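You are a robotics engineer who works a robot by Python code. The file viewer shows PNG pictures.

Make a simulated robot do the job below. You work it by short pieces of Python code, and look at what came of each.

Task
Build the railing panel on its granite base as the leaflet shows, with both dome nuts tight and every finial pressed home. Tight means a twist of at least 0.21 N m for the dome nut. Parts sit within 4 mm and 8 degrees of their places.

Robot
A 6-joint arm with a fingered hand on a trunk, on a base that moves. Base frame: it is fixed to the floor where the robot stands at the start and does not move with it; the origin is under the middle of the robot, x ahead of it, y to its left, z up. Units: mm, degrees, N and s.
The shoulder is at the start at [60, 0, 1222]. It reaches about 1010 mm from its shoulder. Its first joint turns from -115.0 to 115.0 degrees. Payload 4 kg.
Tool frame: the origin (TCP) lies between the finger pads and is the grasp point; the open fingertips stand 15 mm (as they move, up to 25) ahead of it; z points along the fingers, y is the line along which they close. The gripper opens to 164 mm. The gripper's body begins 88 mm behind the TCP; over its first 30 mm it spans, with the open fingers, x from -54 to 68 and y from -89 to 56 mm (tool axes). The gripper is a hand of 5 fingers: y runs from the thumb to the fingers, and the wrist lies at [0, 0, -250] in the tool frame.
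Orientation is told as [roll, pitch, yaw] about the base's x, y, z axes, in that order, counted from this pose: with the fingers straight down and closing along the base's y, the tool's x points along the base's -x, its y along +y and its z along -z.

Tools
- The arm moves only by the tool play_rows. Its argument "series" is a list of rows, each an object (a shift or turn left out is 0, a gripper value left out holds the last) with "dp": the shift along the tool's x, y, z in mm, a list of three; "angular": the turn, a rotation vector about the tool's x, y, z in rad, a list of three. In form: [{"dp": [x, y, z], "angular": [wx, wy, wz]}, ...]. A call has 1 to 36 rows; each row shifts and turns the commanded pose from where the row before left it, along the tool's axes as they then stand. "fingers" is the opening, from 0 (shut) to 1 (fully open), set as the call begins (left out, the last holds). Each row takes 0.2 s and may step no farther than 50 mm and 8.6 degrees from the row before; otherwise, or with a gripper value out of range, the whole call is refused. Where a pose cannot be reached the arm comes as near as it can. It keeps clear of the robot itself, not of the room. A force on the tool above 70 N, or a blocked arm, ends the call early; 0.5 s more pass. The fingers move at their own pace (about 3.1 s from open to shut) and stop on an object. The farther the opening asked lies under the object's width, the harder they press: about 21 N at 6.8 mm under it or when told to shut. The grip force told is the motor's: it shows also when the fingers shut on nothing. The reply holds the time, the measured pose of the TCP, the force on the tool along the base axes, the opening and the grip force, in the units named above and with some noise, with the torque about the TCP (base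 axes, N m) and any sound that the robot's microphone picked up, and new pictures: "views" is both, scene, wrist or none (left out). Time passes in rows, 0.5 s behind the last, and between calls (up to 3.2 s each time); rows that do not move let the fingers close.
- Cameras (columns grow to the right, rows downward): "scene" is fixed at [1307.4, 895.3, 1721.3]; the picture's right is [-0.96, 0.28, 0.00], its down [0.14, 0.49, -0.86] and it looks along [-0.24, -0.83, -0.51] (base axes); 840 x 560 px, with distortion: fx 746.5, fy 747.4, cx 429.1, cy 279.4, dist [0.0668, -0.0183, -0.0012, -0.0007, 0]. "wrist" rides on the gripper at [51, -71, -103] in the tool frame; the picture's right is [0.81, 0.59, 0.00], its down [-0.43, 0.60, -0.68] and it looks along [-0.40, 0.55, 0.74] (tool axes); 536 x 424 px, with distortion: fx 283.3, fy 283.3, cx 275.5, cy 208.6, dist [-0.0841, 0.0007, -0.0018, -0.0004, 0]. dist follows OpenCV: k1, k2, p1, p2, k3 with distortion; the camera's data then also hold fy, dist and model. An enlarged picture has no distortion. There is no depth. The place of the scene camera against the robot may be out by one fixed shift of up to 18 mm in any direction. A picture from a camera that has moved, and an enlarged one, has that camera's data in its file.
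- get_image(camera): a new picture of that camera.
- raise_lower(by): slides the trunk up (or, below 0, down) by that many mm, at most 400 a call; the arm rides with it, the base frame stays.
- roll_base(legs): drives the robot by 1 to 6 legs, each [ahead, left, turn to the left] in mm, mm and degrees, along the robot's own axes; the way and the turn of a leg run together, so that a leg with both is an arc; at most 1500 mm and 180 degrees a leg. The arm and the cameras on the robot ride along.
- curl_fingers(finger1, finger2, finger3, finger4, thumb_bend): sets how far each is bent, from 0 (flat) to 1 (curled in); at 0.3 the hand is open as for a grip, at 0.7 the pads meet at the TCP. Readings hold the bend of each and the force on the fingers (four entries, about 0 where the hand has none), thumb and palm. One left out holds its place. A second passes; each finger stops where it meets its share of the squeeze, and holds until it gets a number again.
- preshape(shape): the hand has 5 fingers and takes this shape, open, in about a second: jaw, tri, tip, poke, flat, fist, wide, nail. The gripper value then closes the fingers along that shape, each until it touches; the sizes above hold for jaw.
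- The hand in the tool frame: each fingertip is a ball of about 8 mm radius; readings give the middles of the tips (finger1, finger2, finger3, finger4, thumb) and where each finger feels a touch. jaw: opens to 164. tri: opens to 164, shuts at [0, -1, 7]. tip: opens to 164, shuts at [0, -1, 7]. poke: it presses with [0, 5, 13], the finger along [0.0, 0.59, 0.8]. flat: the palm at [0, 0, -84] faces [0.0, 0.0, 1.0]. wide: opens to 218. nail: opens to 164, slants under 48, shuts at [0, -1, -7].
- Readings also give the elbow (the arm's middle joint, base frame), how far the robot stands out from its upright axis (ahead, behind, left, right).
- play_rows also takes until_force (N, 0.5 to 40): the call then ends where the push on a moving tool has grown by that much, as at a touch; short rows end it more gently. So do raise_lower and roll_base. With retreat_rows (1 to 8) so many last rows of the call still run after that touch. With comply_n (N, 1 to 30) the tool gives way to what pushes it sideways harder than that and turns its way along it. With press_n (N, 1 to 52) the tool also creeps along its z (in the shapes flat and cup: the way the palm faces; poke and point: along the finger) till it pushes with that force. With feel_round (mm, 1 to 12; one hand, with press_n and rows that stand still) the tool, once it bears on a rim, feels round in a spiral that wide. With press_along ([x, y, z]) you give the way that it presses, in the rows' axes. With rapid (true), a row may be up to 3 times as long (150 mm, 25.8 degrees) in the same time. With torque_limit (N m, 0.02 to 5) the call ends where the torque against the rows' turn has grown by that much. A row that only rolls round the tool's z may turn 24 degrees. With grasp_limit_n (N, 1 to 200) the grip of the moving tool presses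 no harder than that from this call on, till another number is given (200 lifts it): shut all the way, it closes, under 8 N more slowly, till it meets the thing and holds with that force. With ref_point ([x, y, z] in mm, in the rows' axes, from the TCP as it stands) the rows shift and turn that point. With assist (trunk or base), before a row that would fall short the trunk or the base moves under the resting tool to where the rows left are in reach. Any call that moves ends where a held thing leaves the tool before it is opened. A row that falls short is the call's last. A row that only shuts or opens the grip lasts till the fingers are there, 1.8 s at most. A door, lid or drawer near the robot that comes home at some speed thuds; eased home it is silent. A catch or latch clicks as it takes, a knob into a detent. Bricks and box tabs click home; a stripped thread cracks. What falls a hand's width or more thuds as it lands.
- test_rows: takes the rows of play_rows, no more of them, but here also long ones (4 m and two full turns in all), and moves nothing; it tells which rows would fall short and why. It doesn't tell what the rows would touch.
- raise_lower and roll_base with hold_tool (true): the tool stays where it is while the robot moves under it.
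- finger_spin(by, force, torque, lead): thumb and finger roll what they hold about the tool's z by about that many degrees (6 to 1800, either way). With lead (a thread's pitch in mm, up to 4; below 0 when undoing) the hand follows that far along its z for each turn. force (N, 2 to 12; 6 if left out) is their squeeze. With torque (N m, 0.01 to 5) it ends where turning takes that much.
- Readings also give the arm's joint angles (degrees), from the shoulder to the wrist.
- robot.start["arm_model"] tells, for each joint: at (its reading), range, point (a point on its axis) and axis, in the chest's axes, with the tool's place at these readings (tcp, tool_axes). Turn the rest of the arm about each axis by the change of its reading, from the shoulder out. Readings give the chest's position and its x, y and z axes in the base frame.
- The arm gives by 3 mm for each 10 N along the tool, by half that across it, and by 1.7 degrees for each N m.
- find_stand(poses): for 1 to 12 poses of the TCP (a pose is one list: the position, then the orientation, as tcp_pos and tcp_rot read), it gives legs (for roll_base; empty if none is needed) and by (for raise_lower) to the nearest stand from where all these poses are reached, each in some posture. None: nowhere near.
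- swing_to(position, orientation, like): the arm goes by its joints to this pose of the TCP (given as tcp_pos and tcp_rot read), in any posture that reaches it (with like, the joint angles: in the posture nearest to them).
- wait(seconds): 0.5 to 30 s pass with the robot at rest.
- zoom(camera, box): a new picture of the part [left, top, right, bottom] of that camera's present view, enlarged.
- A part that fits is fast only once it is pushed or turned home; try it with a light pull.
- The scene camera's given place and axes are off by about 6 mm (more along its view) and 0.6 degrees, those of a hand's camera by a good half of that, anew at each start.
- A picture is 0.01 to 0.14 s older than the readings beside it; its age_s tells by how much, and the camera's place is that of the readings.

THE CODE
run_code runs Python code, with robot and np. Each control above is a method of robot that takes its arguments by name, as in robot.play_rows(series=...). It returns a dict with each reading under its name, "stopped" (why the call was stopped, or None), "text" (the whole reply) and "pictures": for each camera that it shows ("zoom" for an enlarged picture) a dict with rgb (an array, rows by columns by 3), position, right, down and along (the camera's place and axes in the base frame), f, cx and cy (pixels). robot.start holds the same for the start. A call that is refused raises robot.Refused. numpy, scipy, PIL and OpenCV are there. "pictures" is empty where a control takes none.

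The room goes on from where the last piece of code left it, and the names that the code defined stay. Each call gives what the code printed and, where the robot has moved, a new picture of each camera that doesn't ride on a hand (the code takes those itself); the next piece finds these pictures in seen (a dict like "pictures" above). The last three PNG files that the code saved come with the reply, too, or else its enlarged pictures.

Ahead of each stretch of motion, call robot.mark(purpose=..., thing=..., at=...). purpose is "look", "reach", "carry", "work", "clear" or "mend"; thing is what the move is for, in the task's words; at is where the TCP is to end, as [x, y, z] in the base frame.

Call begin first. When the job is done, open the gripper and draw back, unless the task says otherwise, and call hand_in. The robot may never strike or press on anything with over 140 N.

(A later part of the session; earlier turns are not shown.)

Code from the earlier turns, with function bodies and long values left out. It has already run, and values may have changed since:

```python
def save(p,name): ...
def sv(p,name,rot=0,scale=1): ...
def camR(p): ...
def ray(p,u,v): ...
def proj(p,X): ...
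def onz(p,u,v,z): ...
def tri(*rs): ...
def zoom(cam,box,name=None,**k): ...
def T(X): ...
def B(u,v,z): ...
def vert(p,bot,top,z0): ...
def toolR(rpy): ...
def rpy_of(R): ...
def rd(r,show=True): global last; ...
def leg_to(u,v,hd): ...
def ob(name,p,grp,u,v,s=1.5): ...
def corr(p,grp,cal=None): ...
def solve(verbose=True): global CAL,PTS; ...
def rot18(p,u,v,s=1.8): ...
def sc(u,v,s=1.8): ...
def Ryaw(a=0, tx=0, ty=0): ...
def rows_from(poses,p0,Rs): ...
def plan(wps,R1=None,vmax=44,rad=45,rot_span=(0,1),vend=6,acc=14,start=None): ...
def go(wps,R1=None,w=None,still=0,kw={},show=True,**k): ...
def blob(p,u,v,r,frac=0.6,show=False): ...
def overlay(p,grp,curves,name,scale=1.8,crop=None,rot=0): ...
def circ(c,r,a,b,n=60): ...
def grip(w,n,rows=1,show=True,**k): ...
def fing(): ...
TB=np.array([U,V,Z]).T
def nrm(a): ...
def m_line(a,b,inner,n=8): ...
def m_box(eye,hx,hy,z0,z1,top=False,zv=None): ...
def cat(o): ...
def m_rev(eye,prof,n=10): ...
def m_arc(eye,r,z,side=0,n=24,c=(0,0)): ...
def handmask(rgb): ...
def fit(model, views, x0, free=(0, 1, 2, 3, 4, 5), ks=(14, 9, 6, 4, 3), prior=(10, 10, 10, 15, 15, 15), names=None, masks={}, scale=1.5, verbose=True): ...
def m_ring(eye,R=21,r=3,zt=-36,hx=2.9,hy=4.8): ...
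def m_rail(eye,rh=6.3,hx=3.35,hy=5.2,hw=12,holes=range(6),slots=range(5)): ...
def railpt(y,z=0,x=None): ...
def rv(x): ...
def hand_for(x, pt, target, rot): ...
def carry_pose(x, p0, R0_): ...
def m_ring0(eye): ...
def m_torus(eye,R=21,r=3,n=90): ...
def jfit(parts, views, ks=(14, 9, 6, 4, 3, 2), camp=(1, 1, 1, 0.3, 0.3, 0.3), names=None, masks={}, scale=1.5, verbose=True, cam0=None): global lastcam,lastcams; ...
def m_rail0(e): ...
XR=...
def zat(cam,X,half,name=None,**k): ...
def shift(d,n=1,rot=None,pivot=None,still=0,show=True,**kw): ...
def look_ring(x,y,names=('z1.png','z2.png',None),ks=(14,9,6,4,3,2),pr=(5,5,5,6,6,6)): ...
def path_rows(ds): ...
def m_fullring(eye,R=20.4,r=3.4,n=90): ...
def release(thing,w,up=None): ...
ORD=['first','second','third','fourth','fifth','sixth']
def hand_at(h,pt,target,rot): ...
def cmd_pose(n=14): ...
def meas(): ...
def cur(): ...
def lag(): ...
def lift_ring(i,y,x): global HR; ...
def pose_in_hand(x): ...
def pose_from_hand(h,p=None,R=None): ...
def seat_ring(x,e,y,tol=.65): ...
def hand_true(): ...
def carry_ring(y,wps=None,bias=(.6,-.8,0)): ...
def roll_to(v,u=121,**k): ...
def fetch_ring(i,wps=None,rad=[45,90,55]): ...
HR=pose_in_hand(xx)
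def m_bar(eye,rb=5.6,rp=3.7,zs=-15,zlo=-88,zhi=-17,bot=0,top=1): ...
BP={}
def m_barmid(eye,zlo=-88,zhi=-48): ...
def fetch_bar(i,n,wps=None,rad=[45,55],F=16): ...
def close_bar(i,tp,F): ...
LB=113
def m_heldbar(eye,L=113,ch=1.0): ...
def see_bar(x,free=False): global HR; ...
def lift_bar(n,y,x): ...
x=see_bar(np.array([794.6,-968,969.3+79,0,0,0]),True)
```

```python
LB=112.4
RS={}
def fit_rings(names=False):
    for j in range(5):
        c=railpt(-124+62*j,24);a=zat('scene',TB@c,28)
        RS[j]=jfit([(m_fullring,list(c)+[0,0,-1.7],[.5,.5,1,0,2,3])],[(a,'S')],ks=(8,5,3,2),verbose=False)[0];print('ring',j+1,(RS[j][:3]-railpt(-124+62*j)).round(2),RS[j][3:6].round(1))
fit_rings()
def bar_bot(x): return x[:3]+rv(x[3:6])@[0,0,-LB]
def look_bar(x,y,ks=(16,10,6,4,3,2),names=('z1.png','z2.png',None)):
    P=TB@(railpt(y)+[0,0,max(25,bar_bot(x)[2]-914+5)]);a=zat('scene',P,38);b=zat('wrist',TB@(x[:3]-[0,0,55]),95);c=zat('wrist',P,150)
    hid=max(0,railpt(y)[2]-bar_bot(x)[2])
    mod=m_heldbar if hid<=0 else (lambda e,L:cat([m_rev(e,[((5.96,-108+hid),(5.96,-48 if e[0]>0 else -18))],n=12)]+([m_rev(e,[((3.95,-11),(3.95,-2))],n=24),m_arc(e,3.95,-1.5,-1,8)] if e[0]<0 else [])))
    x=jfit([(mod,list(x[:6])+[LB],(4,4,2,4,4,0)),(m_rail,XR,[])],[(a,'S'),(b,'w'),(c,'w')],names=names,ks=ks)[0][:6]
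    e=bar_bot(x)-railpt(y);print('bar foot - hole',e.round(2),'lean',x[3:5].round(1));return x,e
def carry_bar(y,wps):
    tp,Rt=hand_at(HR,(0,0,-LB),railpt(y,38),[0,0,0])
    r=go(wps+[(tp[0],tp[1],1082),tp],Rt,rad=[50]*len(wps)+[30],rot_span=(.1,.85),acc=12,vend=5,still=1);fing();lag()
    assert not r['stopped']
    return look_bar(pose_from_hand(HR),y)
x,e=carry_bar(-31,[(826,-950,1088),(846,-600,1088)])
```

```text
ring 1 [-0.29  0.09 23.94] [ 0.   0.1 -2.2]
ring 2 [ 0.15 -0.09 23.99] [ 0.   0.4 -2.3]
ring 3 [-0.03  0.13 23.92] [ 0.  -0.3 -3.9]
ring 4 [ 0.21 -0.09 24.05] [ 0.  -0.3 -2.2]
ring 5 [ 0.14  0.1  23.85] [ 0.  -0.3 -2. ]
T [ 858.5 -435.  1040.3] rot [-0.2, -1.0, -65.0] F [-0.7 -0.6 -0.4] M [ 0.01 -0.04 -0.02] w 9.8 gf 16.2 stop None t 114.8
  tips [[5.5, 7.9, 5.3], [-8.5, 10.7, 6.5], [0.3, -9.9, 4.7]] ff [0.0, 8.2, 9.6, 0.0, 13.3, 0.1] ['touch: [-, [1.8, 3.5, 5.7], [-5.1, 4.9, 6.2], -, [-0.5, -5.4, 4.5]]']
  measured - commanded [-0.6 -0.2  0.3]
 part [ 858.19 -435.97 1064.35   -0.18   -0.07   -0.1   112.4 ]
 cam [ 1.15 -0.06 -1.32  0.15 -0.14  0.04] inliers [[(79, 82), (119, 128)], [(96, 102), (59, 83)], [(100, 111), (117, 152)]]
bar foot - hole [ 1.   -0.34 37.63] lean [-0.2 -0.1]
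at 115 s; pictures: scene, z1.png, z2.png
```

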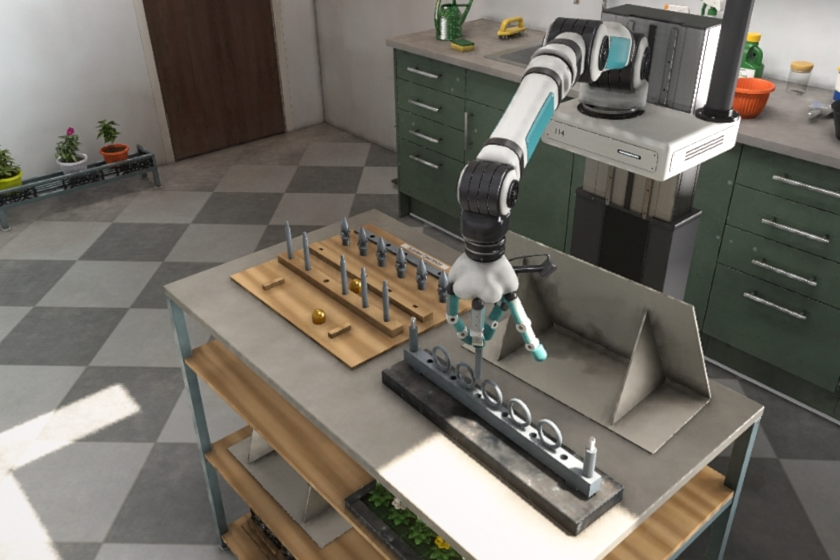

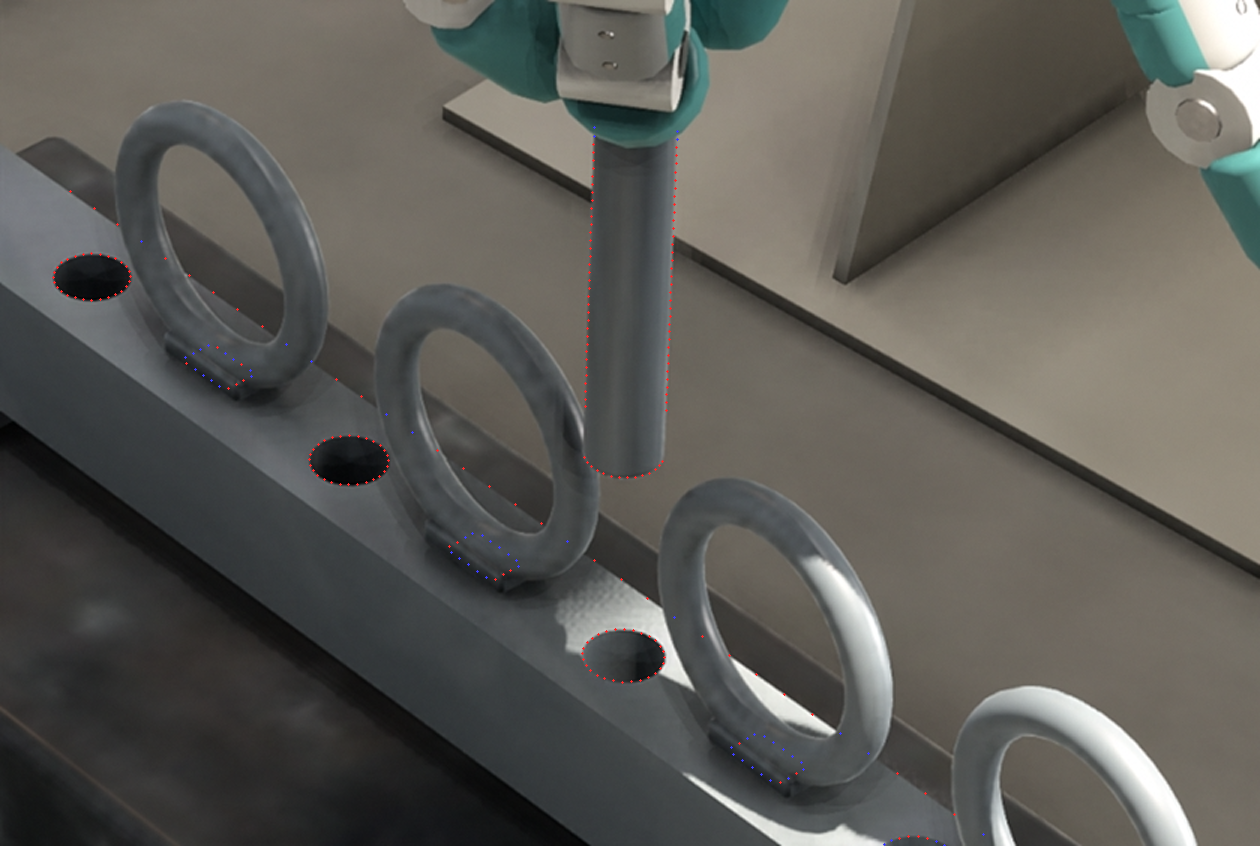

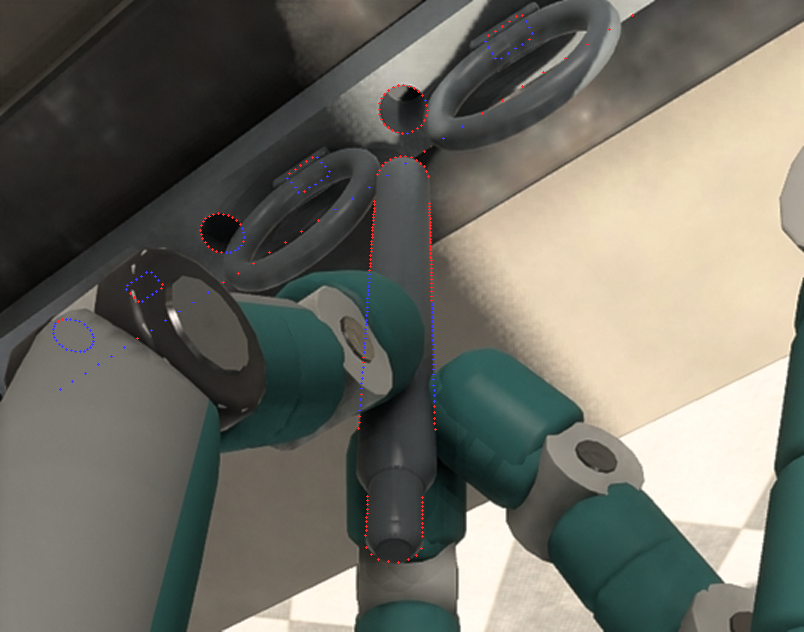

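```python
FREEH=[0,1,2,3,4,5]
def m_railh(eye):
    o=[m_arc(eye,6.13,0,0,28,(0,-155+62*i)) for i in FREEH]
    s=-np.sign(eye[0]);o.append(m_line((s*12.12,-230,0),(s*12.12,230,0),(0,0,0),60));return cat(o)
def fixed_parts(): return [(m_railh,XR[:6],[])]+[(lambda e:m_fullring(e,n=40),RS[j][:6],[]) for j in range(5)]
def look_bar(x,y,ks=(12,8,5,3,2),names=('z1.png','z2.png',None)):
    P=TB@(railpt(y)+[0,0,max(25,bar_bot(x)[2]-914+5)]);a=zat('scene',P,38);b=zat('wrist',TB@(x[:3]-[0,0,55]),95);c=zat('wrist',P,150)
    hid=max(0,railpt(y)[2]-bar_bot(x)[2])
    mod=m_heldbar if hid<=0 else (lambda e,L:cat([m_rev(e,[((5.96,-108+hid),(5.96,-48 if e[0]>0 else -18))],n=12)]+([m_rev(e,[((3.95,-11),(3.95,-2))],n=24),m_arc(e,3.95,-1.5,-1,8)] if e[0]<0 else [])))
    x=jfit([(mod,list(x[:6])+[LB],(4,4,2,4,4,0))]+fixed_parts(),[(a,'S'),(b,'w'),(c,'w')],names=names,ks=ks,verbose=False)[0][:6]
    e=bar_bot(x)-railpt(y);print('bar foot - hole',e.round(2),'lean',x[3:5].round(1),'cam',lastcam.round(1));return x,e
def lower_bar(x,e,y):
    p0,R0_=cur();D=e[2]-2.5
    ds=[(-e[0]*.8,-e[1]*.8,-5)]+[(-e[0],-e[1],-D*f) for f in(.38,.62,.82,.95,1)]
    r=rd(robot.play_rows(series=path_rows(ds)));lag()
    return look_bar(carry_pose(x,p0,R0_),y)
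x,e=lower_bar(x,e,-31)
```

```text
T [ 857.  -435.1 1005. ] rot [-0.2, -1.0, -65.0] F [ 0.1 -0.2 -1.2] M [-0.    0.01  0.02] w 9.8 gf 15.9 stop None t 116.1
  measured - commanded [-1.2 -0.6  0.2]
bar foot - hole [ 0.42 -0.36  3.37] lean [-0.2 -0.3] cam [-1.9 -0.3 -0.2  0.1 -0.3 -0.1]
at 116 s; pictures: scene, z1.png, z2.png
```

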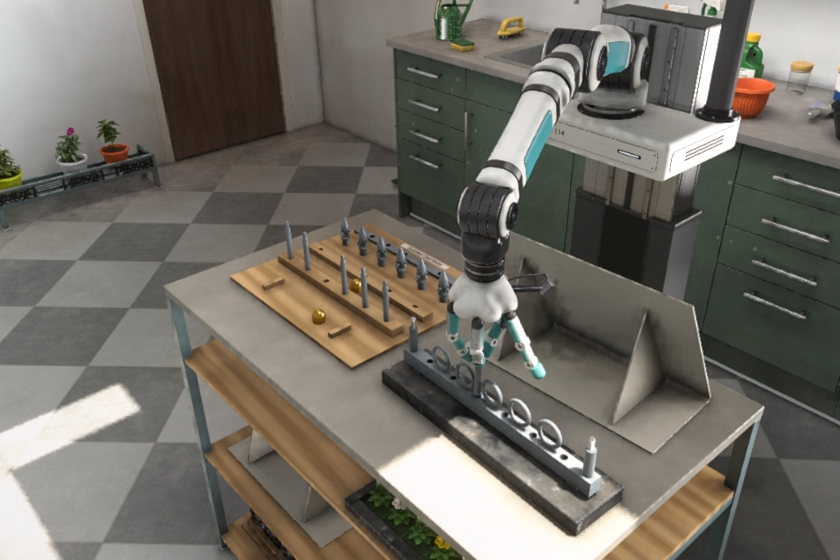

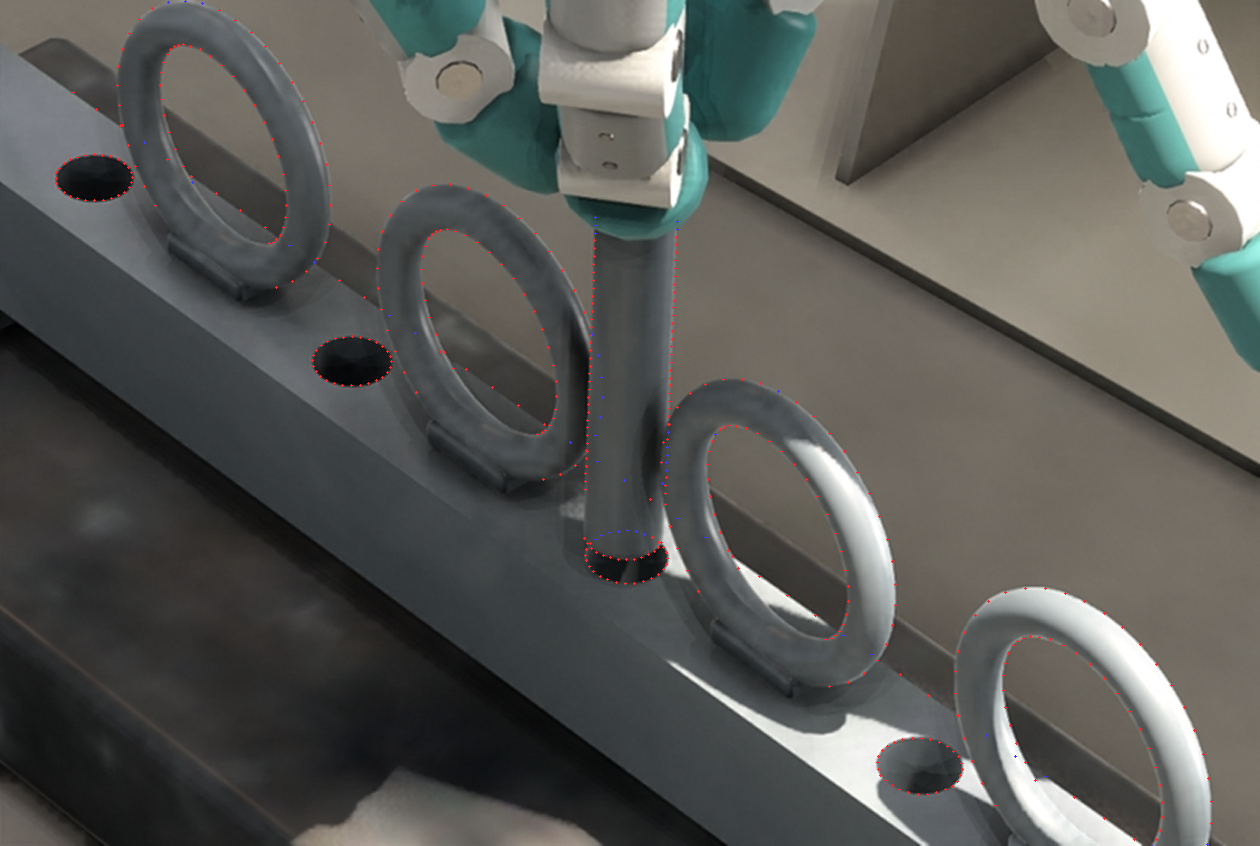

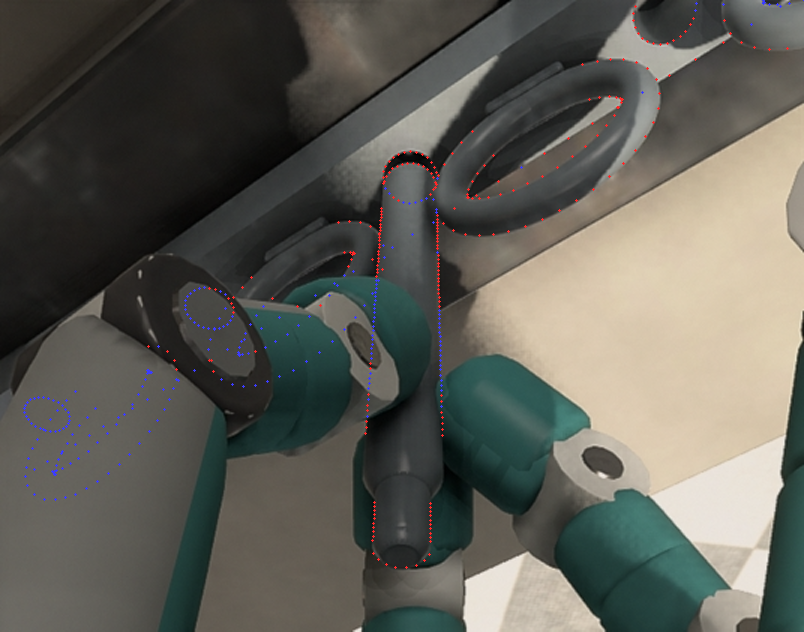

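```python
def insert_bar(x,e,y,depth=25,F=4):
    p0,R0_=cur();D=e[2]+depth;n=int(np.ceil((D-6)/4.5))
    ds=[(-e[0],-e[1],-min(1.5,e[2]*.6)),(-e[0],-e[1],-3.5),(-e[0],-e[1],-6)]+[(-e[0],-e[1],-6-(D-6)*i/n) for i in range(1,n+1)]
    r=rd(robot.play_rows(series=path_rows(ds),until_force=F));fing()
    return look_bar(carry_pose(x,p0,R0_),y)
x,e=insert_bar(x,e,-31)
```

```text
T [ 857.7 -433.8  979.3] rot [-0.2, -1.0, -65.0] F [0.1 0.3 1.3] M [-0.04 -0.02 -0.02] w 10.4 gf 15.8 stop stopped in row 8: the force on the tool changed by as much as was asked; the commanded pose now lies on the row's line, as far along as the tool got t 118.6
  tips [[6.4, 7.5, 5.0], [-8.5, 10.7, 6.5], [0.3, -9.9, 4.7]] ff [0.0, 8.4, 10.0, 0.1, 13.9, 0.0] ['touch: [-, [2.0, 4.6, 5.6], [-4.1, 6.1, 6.6], -, [-0.7, -5.6, 5.0]]', "stopped in row 8: the force on the tool changed by as much as was asked; the commanded pose now lies on the row's line, as far along as the tool got"]
bar foot - hole [ -0.27  -1.04 -21.94] lean [-0.9 -0.1] cam [ 0.3 -0.2  0.6  0.1 -0.2 -0.2]
at 119 s; pictures: scene, z1.png, z2.png
```

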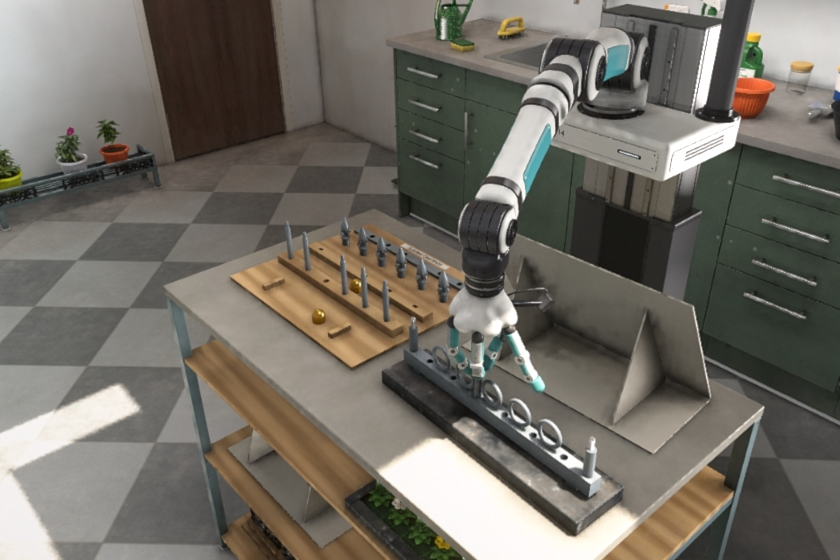

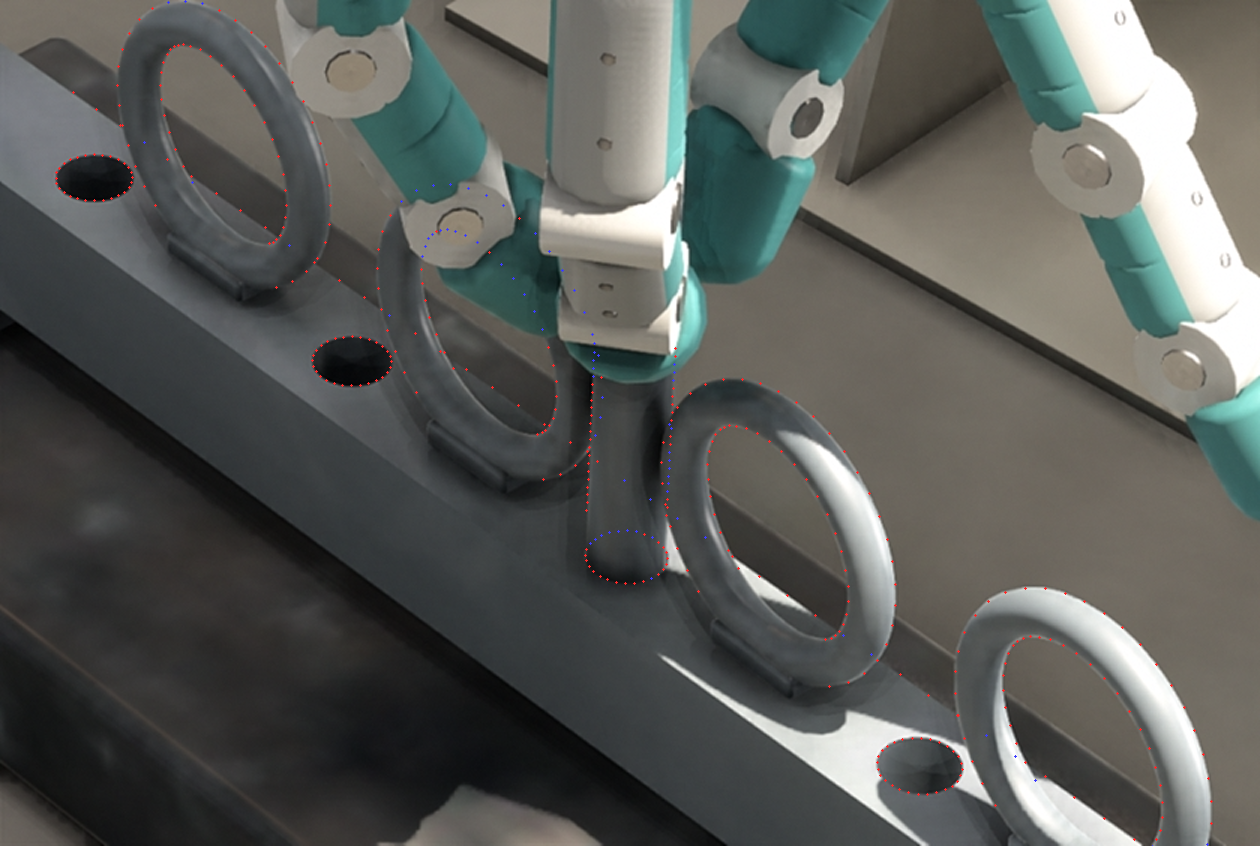

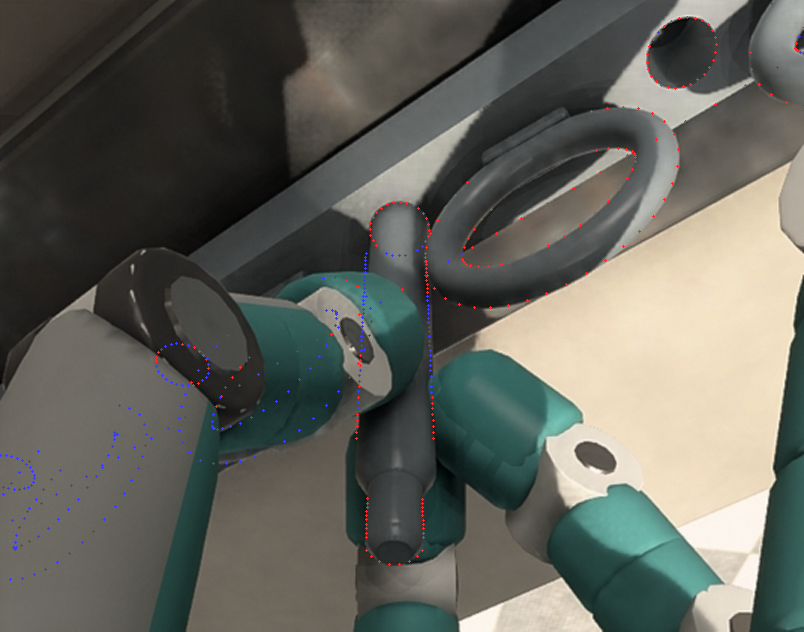

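```python
def place_bar(n,y,wps,tol=.9):
    x,e=carry_bar(y,wps)
    x,e=lower_bar(x,e,y)
    for k in range(2):
        if np.hypot(e[0],e[1])<tol: break
        p0,R0_=cur();shift([-e[0],-e[1],min(0,2-e[2])],1);x,e=look_bar(carry_pose(x,p0,R0_),y)
    x,e=insert_bar(x,e,y,depth=24)
    FREEH.remove(int(round((y+155)/62)));return x,e
def up_from_bar():
    p=T(cur()[0]);return [(p[0],p[1],1062)]
FREEH.remove(2)
release('first bar',27)
x=fetch_bar(5,2,up_from_bar(),rad=[35,55])
x=lift_bar(2,-93,x)
x,e=place_bar(2,-93,[(826,-1020,1088),(846,-600,1088)])
```

```text
T [ 857.5 -433.8  978.8] rot [-0.2, -1.0, -65.0] F [ 0.3  0.6 -0.1] M [ 0.05 -0.02  0.  ] w 27.5 gf 0.0 stop None t 120.1
T [  795.6 -1037.3   947.1] rot [-0.2, -0.2, -64.7] F [-0.   0.4 -0.6] M [ 0.   -0.01 -0.02] w 27.5 gf 0.0 stop None t 125.4
  measured - commanded [0.4 0.2 1.3]
 part [  794.6  -1038.21   969.3      0.04     0.09     0.  ]
 cam [-0.32  1.12  0.49  0.04  0.   -0.01] inliers [[(60, 60), (13, 14)], [(42, 47), (11, 14)]]
hand - aim [ 1.5 -0.   1.6]
T [  796.3 -1038.3   945.6] rot [-0.2, -0.2, -64.7] F [ 0.5 -0.3 -0.1] M [-0.01 -0.04  0.01] w 8.2 gf 13.6 stop None t 126.7
  tips [[6.6, 9.1, 6.5], [-7.0, 8.8, 7.3], [0.1, -10.8, 6.5]] ff [0.0, 6.7, 8.0, 0.1, 11.3, 0.1] ['touch: [-, [3.2, 5.1, 5.6], [-3.1, 4.5, 6.5], -, [-0.5, -4.6, 6.2]]']
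T [  796.4 -1037.1  1026.3] rot [-0.2, -0.2, -64.7] F [-0.1 -1.3 -0.9] M [-0.01  0.04 -0.03] w 7.6 gf 16.0 stop None t 128.2
  tips [[6.6, 9.1, 6.5], [-7.0, 8.8, 7.3], [0.1, -10.8, 6.5]] ff [0.1, 8.4, 10.1, 0.0, 14.6, 0.0] ['touch: [-, [3.2, 5.0, 5.8], [-3.3, 4.9, 7.2], -, [-0.2, -6.6, 6.3]]']
 part [  795.79 -1037.57  1049.12     1.44     0.75     0.05   112.4 ]
 cam [-0.17  0.06  0.3   0.01  0.06  0.02] inliers [[(75, 86)], [(112, 117)]]
in hand [ -0.54  -0.66 -22.81]
T [ 858.6 -497.3 1043.2] rot [0.5, -1.7, -64.7] F [ 0.7  0.5 -1.2] M [-0.04  0.02 -0.01] w 7.6 gf 16.0 stop None t 132.9
  tips [[6.6, 9.1, 6.5], [-7.0, 8.8, 7.3], [0.1, -10.8, 6.5]] ff [0.0, 8.2, 10.8, 0.0, 13.5, 0.0] ['touch: [-, [2.3, 5.0, 5.6], [-3.4, 5.1, 6.6], -, [-0.2, -6.6, 6.7]]']
  measured - commanded [1.8 0.7 1.6]
bar foot - hole [ 0.52  0.17 39.52] lean [-0.2  0.4] cam [ 1.2 -0.5 -0.1  0.1 -0.   0. ]
T [ 855.9 -499.7 1004.7] rot [0.4, -1.7, -64.6] F [ 0.1 -0.6 -0.1] M [0.03 0.05 0.01] w 7.4 gf 15.8 stop None t 134.6
  measured - commanded [-0.4 -1.5  0.2]
bar foot - hole [ 0.3  -0.76  2.09] lean [-0.3  0.5] cam [-0.3  0.6 -0.1 -0.  -0.1  0.2]
T [ 857.7 -498.9  980.1] rot [0.4, -1.7, -64.7] F [-0.6 -0.1  1.7] M [0.04 0.04 0.02] w 7.4 gf 16.3 stop None t 136.5
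  tips [[6.6, 9.1, 6.5], [-7.0, 8.8, 7.3], [0.1, -10.8, 6.5]] ff [0.0, 8.4, 10.7, 0.0, 13.8, 0.0] ['touch: [-, [3.5, 4.9, 6.6], [-3.0, 4.9, 7.0], -, [-0.4, -6.5, 6.5]]']
bar foot - hole [  0.34  -0.51 -21.49] lean [-0.5  0.2] cam [ 1.1  1.7 -0.5 -0.2  0.1 -0. ]
at 136 s; pictures: scene, z3.png, z1.png, z2.png
```

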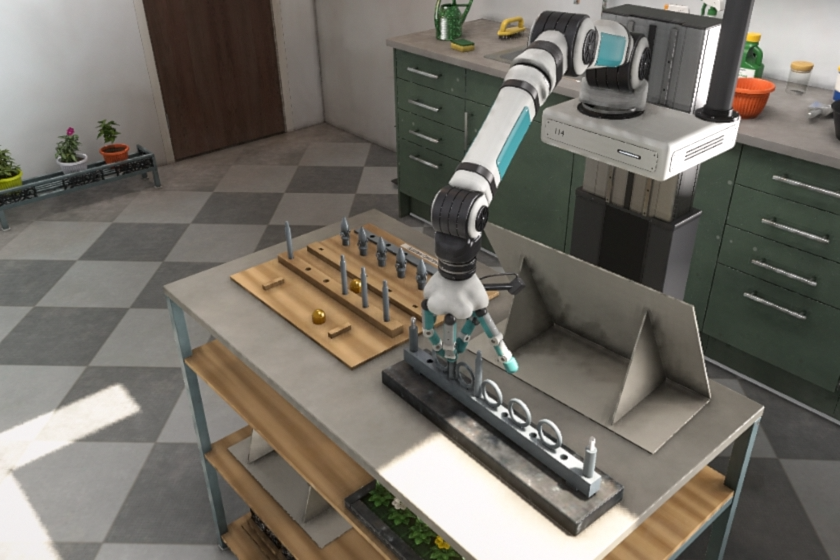

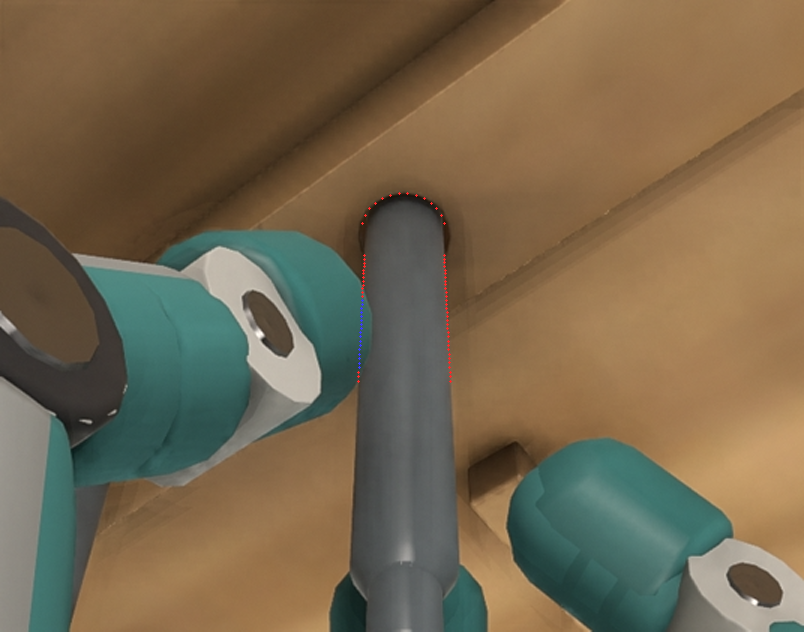

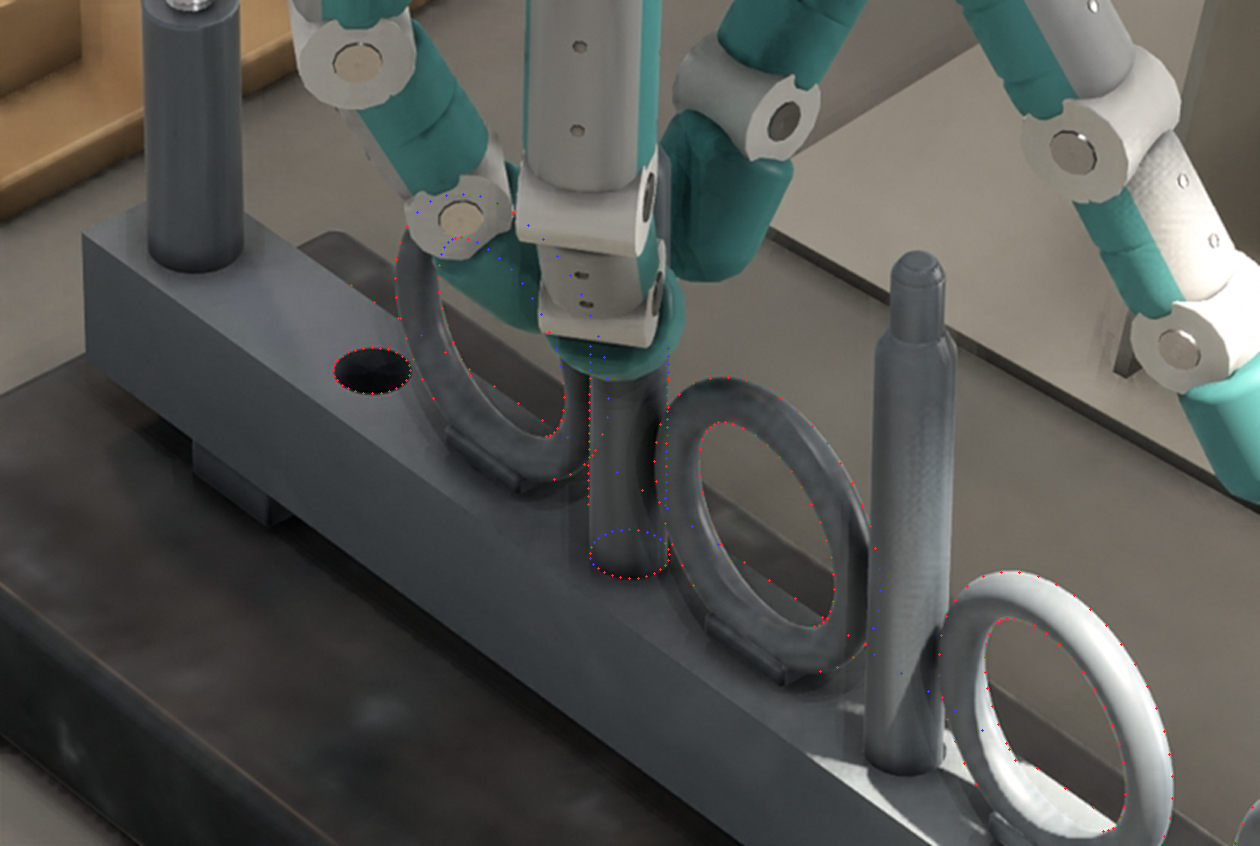

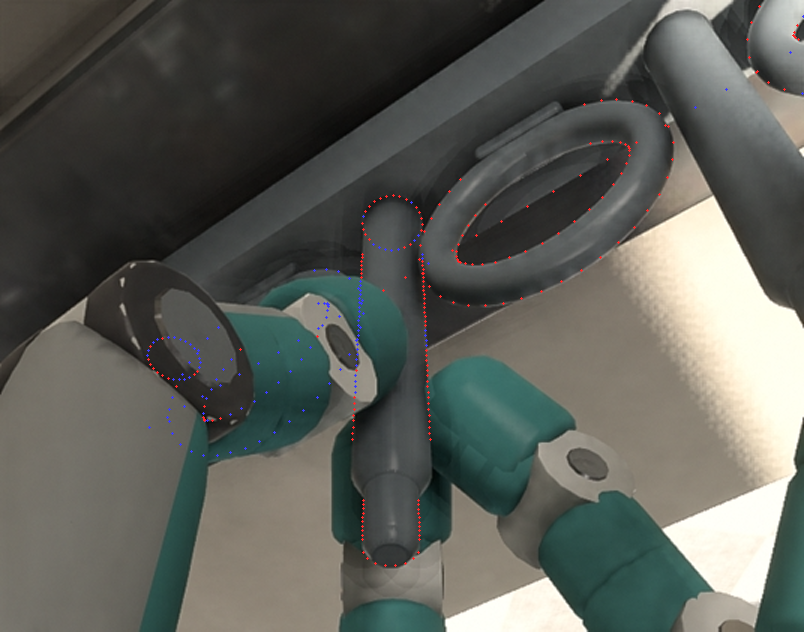

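```python
release('second bar',27)
x=fetch_bar(6,3,up_from_bar(),rad=[35,55])
x=lift_bar(3,-155,x)
x,e=place_bar(3,-155,[(815,-1050,1090)])
```

```text
T [ 856.3 -498.   979.8] rot [0.3, -1.7, -64.7] F [ 0.1 -1.4 -0.5] M [0. 0. 0.] w 27.9 gf 0.1 stop None t 138.2
T [  795.3 -1106.2   948.2] rot [-0.1, -0.3, -64.5] F [ 0.  -0.2 -0.6] M [ 0.01 -0.    0.02] w 27.9 gf 0.1 stop None t 143.5
  measured - commanded [0.1 1.2 1.8]
 part [  794.84 -1108.15   969.3      0.03     0.15     0.  ]
 cam [-0.47  0.17 -0.27  0.01  0.01 -0.  ] inliers [[(59, 61), (13, 14)], [(39, 42), (13, 14)]]
hand - aim [-0.2  1.6  2.5]
T [  795.5 -1106.6   946.9] rot [-0.1, -0.2, -64.5] F [ 0.1 -0.  -1. ] M [-0.   -0.01  0.01] w 6.5 gf 11.4 stop None t 145.2
  tips [[7.8, 9.0, 5.6], [-6.2, 12.3, 7.7], [-0.5, -10.3, 6.1]] ff [0.0, 5.4, 7.6, 0.1, 10.4, 0.1] ['touch: [-, [2.4, 5.1, 5.9], [-3.9, 6.7, 6.8], -, [-1.1, -5.5, 6.2]]']
Traceback (most recent call last):
  File "code51", line 3, in <module>
    x=fetch_bar(6,3,up_from_bar(),rad=[35,55])
  File "code44", line 9, in fetch_bar
    return close_bar(i,tp,F)
  File "code44", line 17, in close_bar
    assert r['width']>7 and r['finger forces'][4]>3
           ^^^^^^^^^^^^^^^^^^^^^^^^^^^^^^^^^^^^^^^^
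AssertionError
at 145 s; pictures: scene, z3.png
```

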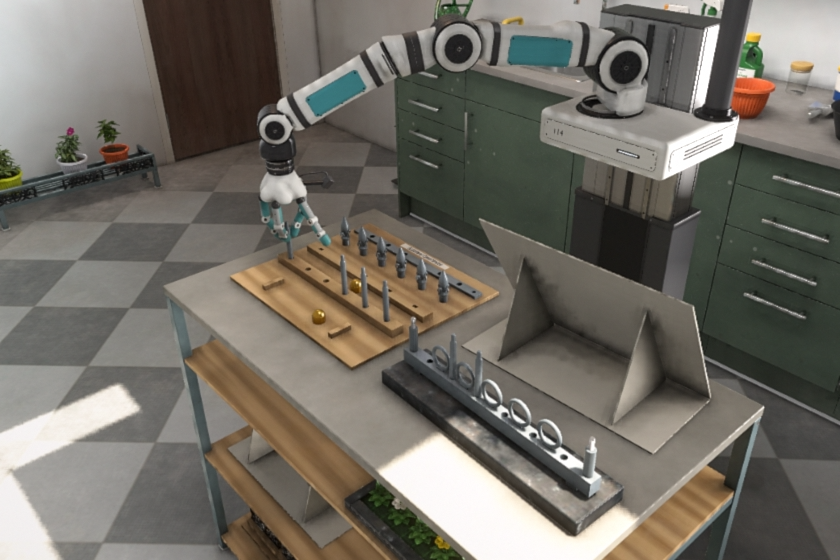

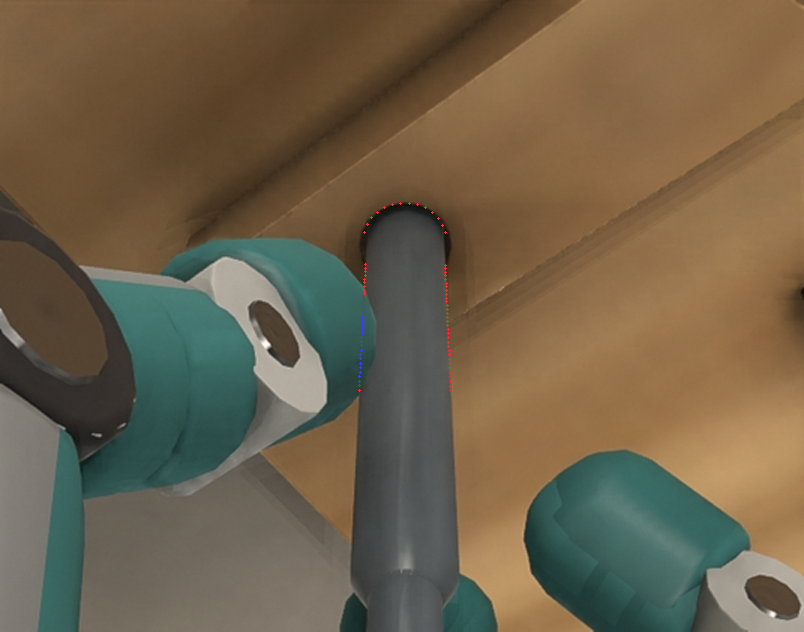

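```python
def close_bar(i,tp,F):
    g=BP[i][0]
    a=zat('scene',B(g[0],g[1],915),35);b=zat('wrist',B(g[0],g[1],900),70)
    o=jfit([(m_barmid,list(g[:6]),[.2,.2,0,.1,.1,0]),(lambda e:m_arc(e,6.5,0,1,14),[g[0]-.15,g[1]-.1,876.4,0,0,0],[])],[(a,'S'),(b,'w')],camp=(1.5,1.5,1.5,.15,.15,.15),ks=(20,14,9,6,4,3,2),verbose=False)
    d=hand_true()-(tp-[0,1.0,0]);print('hand - aim',d.round(1))
    if abs(d[0])>2.5 or abs(d[1])>3.5: shift(-d*[.7,.7,0],1)
    r=grip(0,F);fing()
    assert min(r['finger forces'][i] for i in(1,2,4))>2.5
    return o[0]
x=lift_bar(3,-155,BP[6][0][:6])
x,e=place_bar(3,-155,[(815,-1050,1090)])
```

```text
T [  795.3 -1107.4  1025. ] rot [-0.1, -0.2, -64.5] F [ 0.4 -1.  -0.7] M [0.01 0.03 0.01] w 6.8 gf 16.1 stop None t 146.7
  tips [[5.6, 8.9, 6.3], [-6.1, 10.3, 7.4], [-0.5, -10.3, 6.1]] ff [0.1, 7.8, 10.7, 0.1, 15.0, 0.1] ['touch: [-, [2.0, 4.5, 6.0], [-4.3, 6.2, 6.5], -, [-1.1, -5.5, 5.2]]']
 part [  796.02 -1109.56  1048.77     2.1      0.39    -0.06   112.4 ]
 cam [ 0.42 -0.36  0.81  0.08 -0.13 -0.04] inliers [[(77, 86)], [(101, 107)]]
in hand [ -2.23   0.64 -23.76]
T [ 853.1 -558.9 1039.2] rot [0.3, -2.4, -64.3] F [0.8 0.3 0.1] M [0.03 0.03 0.05] w 7.5 gf 15.5 stop None t 151.7
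  tips [[5.6, 8.9, 6.3], [-8.2, 10.1, 7.5], [-0.5, -10.3, 6.1]] ff [0.0, 7.2, 11.1, 0.0, 14.2, 0.0] ['touch: [-, [1.7, 4.9, 6.2], [-4.5, 7.0, 7.2], -, [-0.4, -4.8, 6.3]]']
  measured - commanded [-0.  -0.5 -1.1]
bar foot - hole [-1.13  1.01 36.49] lean [0.6 0.1] cam [ 1.1 -0.4 -0.3 -0.1 -0.1 -0.2]
T [ 853.  -560.5 1005.5] rot [0.3, -2.4, -64.3] F [-0.9  1.1 -1.1] M [ 0.01  0.02 -0.02] w 7.5 gf 15.9 stop None t 153.4
  measured - commanded [-1.3 -1.1 -0.9]
bar foot - hole [-0.21  0.22  3.31] lean [0.6 0.2] cam [ 1.1 -0.1  0.1 -0.  -0.2 -0.2]
T [ 853.8 -559.2  979.3] rot [0.2, -2.3, -64.4] F [0.5 0.2 0.9] M [0.04 0.01 0.03] w 7.5 gf 16.5 stop stopped in row 8: the force on the tool changed by as much as was asked; the commanded pose now lies on the row's line, as far along as the tool got t 155.8
  tips [[5.4, 9.4, 6.2], [-6.9, 10.3, 7.8], [-0.5, -10.3, 6.1]] ff [0.0, 6.8, 12.2, 0.0, 15.2, 0.0] ['touch: [-, [2.2, 4.5, 5.6], [-3.8, 6.5, 6.1], -, [-0.4, -4.9, 6.2]]', "stopped in row 8: the force on the tool changed by as much as was asked; the commanded pose now lies on the row's line, as far along as the tool got"]
bar foot - hole [  0.13  -0.91 -21.09] lean [-0.3  0.1] cam [ 1.3  1.7  0.2  0.  -0.1 -0.1]
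at 156 s; pictures: scene, z1.png, z2.png
```

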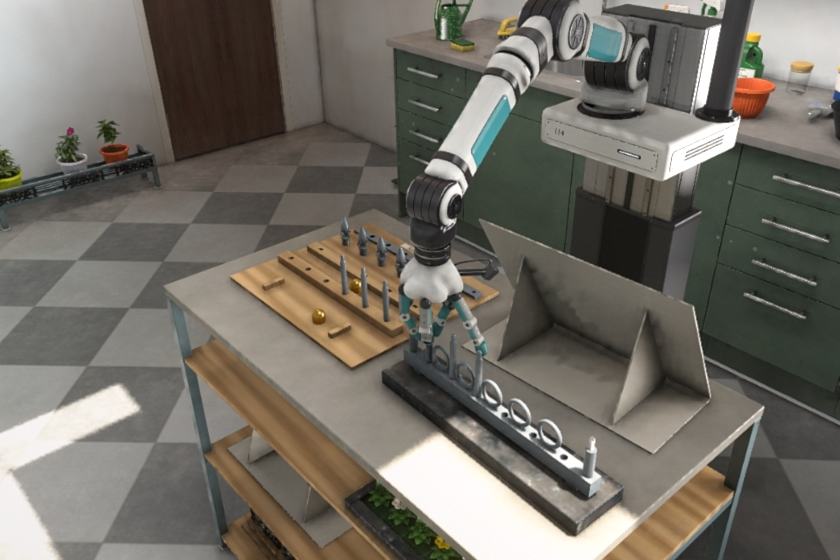

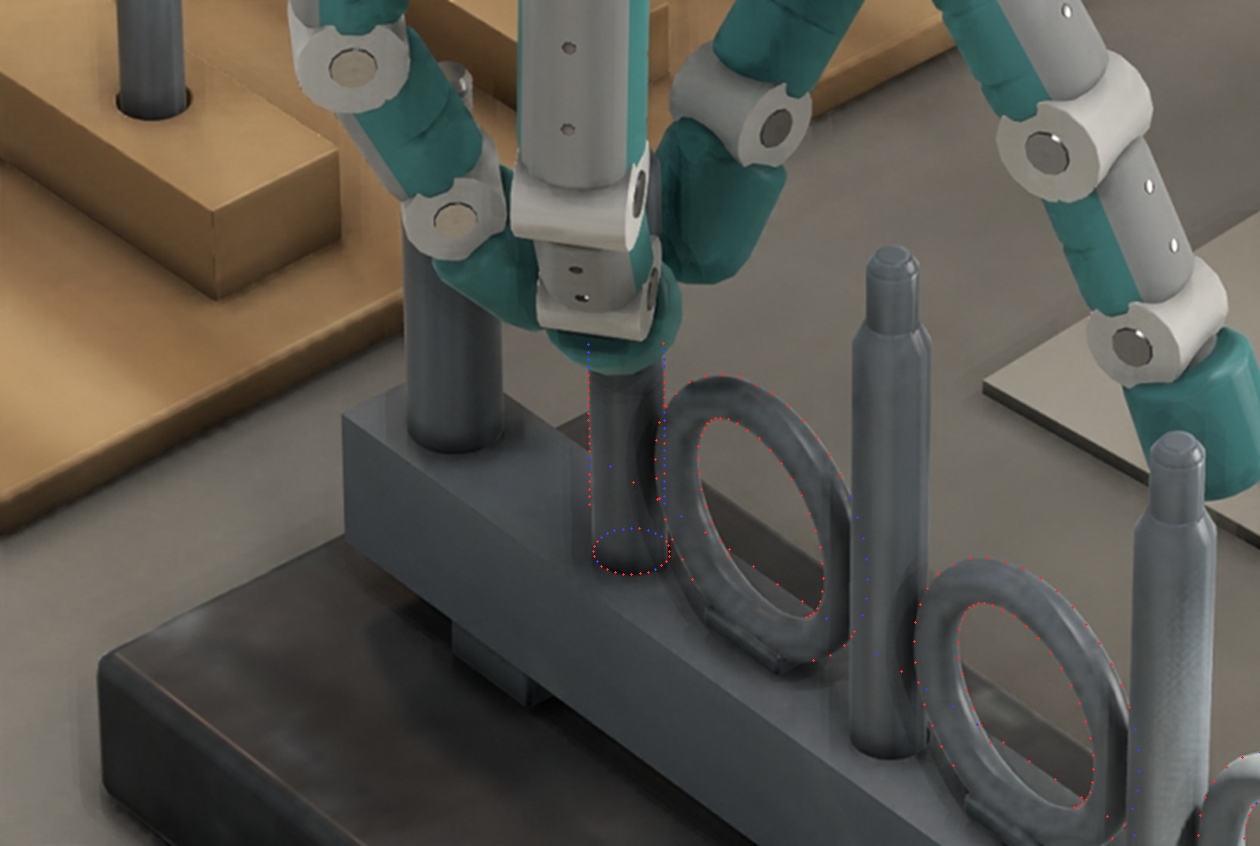

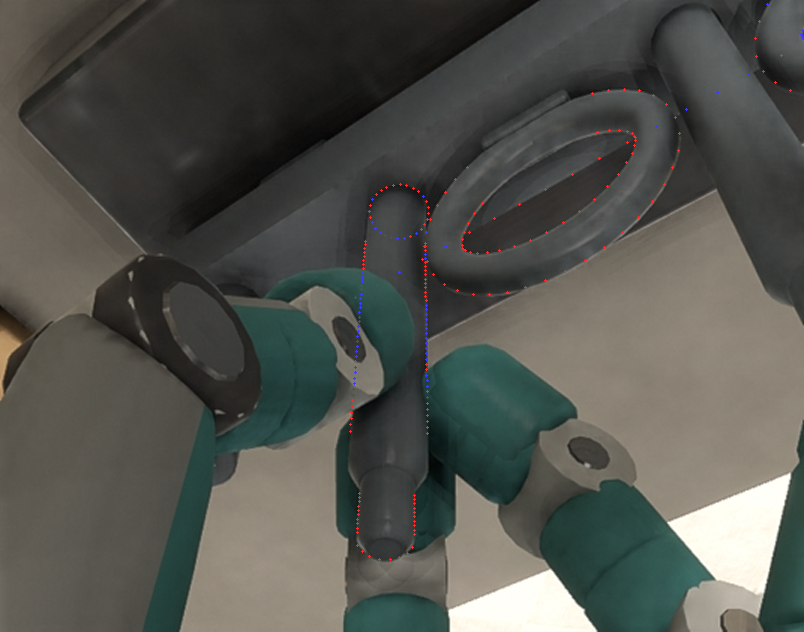

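```python
release('third bar',27)
x=fetch_bar(1,4,up_from_bar(),rad=[35,45])
robot.mark(purpose='carry',thing='fourth bar',at=B(*(railpt(155)+[0,0,66])).tolist())
p0,R0_=cur();p=T(p0)
r=go([(p[0],p[1],1040),(822,p[1]+20,1106)],acc=8,vend=14,rad=35);fing()
x=see_bar(carry_pose(x,p0,R0_))
r=roll_to(-490,124);fing()
tp,Rt=hand_at(HR,(0,0,-LB),railpt(155,38),[0,0,0])
print(robot.test_rows(series=plan([(830,-400,1095),(tp[0],tp[1],1082),tp],Rt)[0])['text'][:300])
```

```text
T [ 853.8 -559.3  979. ] rot [0.2, -2.4, -64.2] F [-0.4  0.8  0.3] M [-0.02  0.02 -0.03] w 28.4 gf 0.1 stop None t 157.4
T [ 795.1 -758.   946.8] rot [0.1, 0.1, -64.5] F [-0.9 -0.9  0.6] M [0. 0. 0.] w 28.4 gf 0.0 stop None t 160.2
  measured - commanded [ 0.4 -1.   0.8]
hand - aim [ 1.  -1.4  2.9]
T [ 795.1 -757.9  946.7] rot [0.1, 0.1, -64.5] F [-0.6  0.1  0.7] M [0.   0.   0.02] w 10.2 gf 16.0 stop None t 161.9
  tips [[6.6, 9.5, 6.9], [-6.4, 8.5, 5.2], [0.5, -11.0, 5.4]] ff [0.0, 9.1, 8.9, 0.0, 14.3, 0.1] ['touch: [-, [2.9, 5.3, 5.4], [-3.1, 5.4, 6.0], -, [0.2, -5.5, 4.5]]']
T [ 822.1 -736.5 1105.3] rot [0.1, 0.1, -64.5] F [ 1.  -0.  -0.8] M [ 0.04  0.02 -0.02] w 10.2 gf 15.6 stop None t 164.0
  tips [[6.6, 9.5, 6.9], [-6.4, 8.5, 5.2], [0.5, -11.0, 5.4]] ff [0.1, 9.1, 8.9, 0.0, 13.7, 0.1] ['touch: [-, [2.8, 5.0, 6.4], [-3.3, 5.0, 6.2], -, [-0.4, -6.5, 5.2]]']
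 part [ 821.53 -735.88 1129.98   -0.54    0.32    0.04  112.4 ]
 cam [-0.95  0.81 -0.62 -0.06  0.29  0.08] inliers [[(71, 75)], [(115, 118)]]
in hand [  0.64  -0.54 -24.68]
T [ 828.  -512.3 1106.2] rot [0.0, 0.1, -64.2] F [-0.5 -0.8 -1.6] M [ 0.    0.01 -0.02] w 10.2 gf 15.8 stop None t 166.1
  base [ 126.  -493.8] 25.8
  tips [[6.6, 9.5, 6.9], [-6.4, 8.5, 5.2], [0.5, -11.0, 5.4]] ff [0.1, 9.3, 8.8, 0.0, 13.6, 0.0] ['touch: [-, [3.3, 4.6, 6.2], [-2.8, 5.3, 5.6], -, [-0.1, -6.4, 4.7]]']
every row is in reach
fingertips at the last pose, as now bent (base frame): [[823.0, 211.0, 1036.0], [893.0, 153.0, 1034.0], [899.0, 140.0, 1034.0], [900.0, 50.0, 1034.0], [878.0, 138.0, 1035.0]]
at 166 s; pictures: scene, z1.png, z2.png
```

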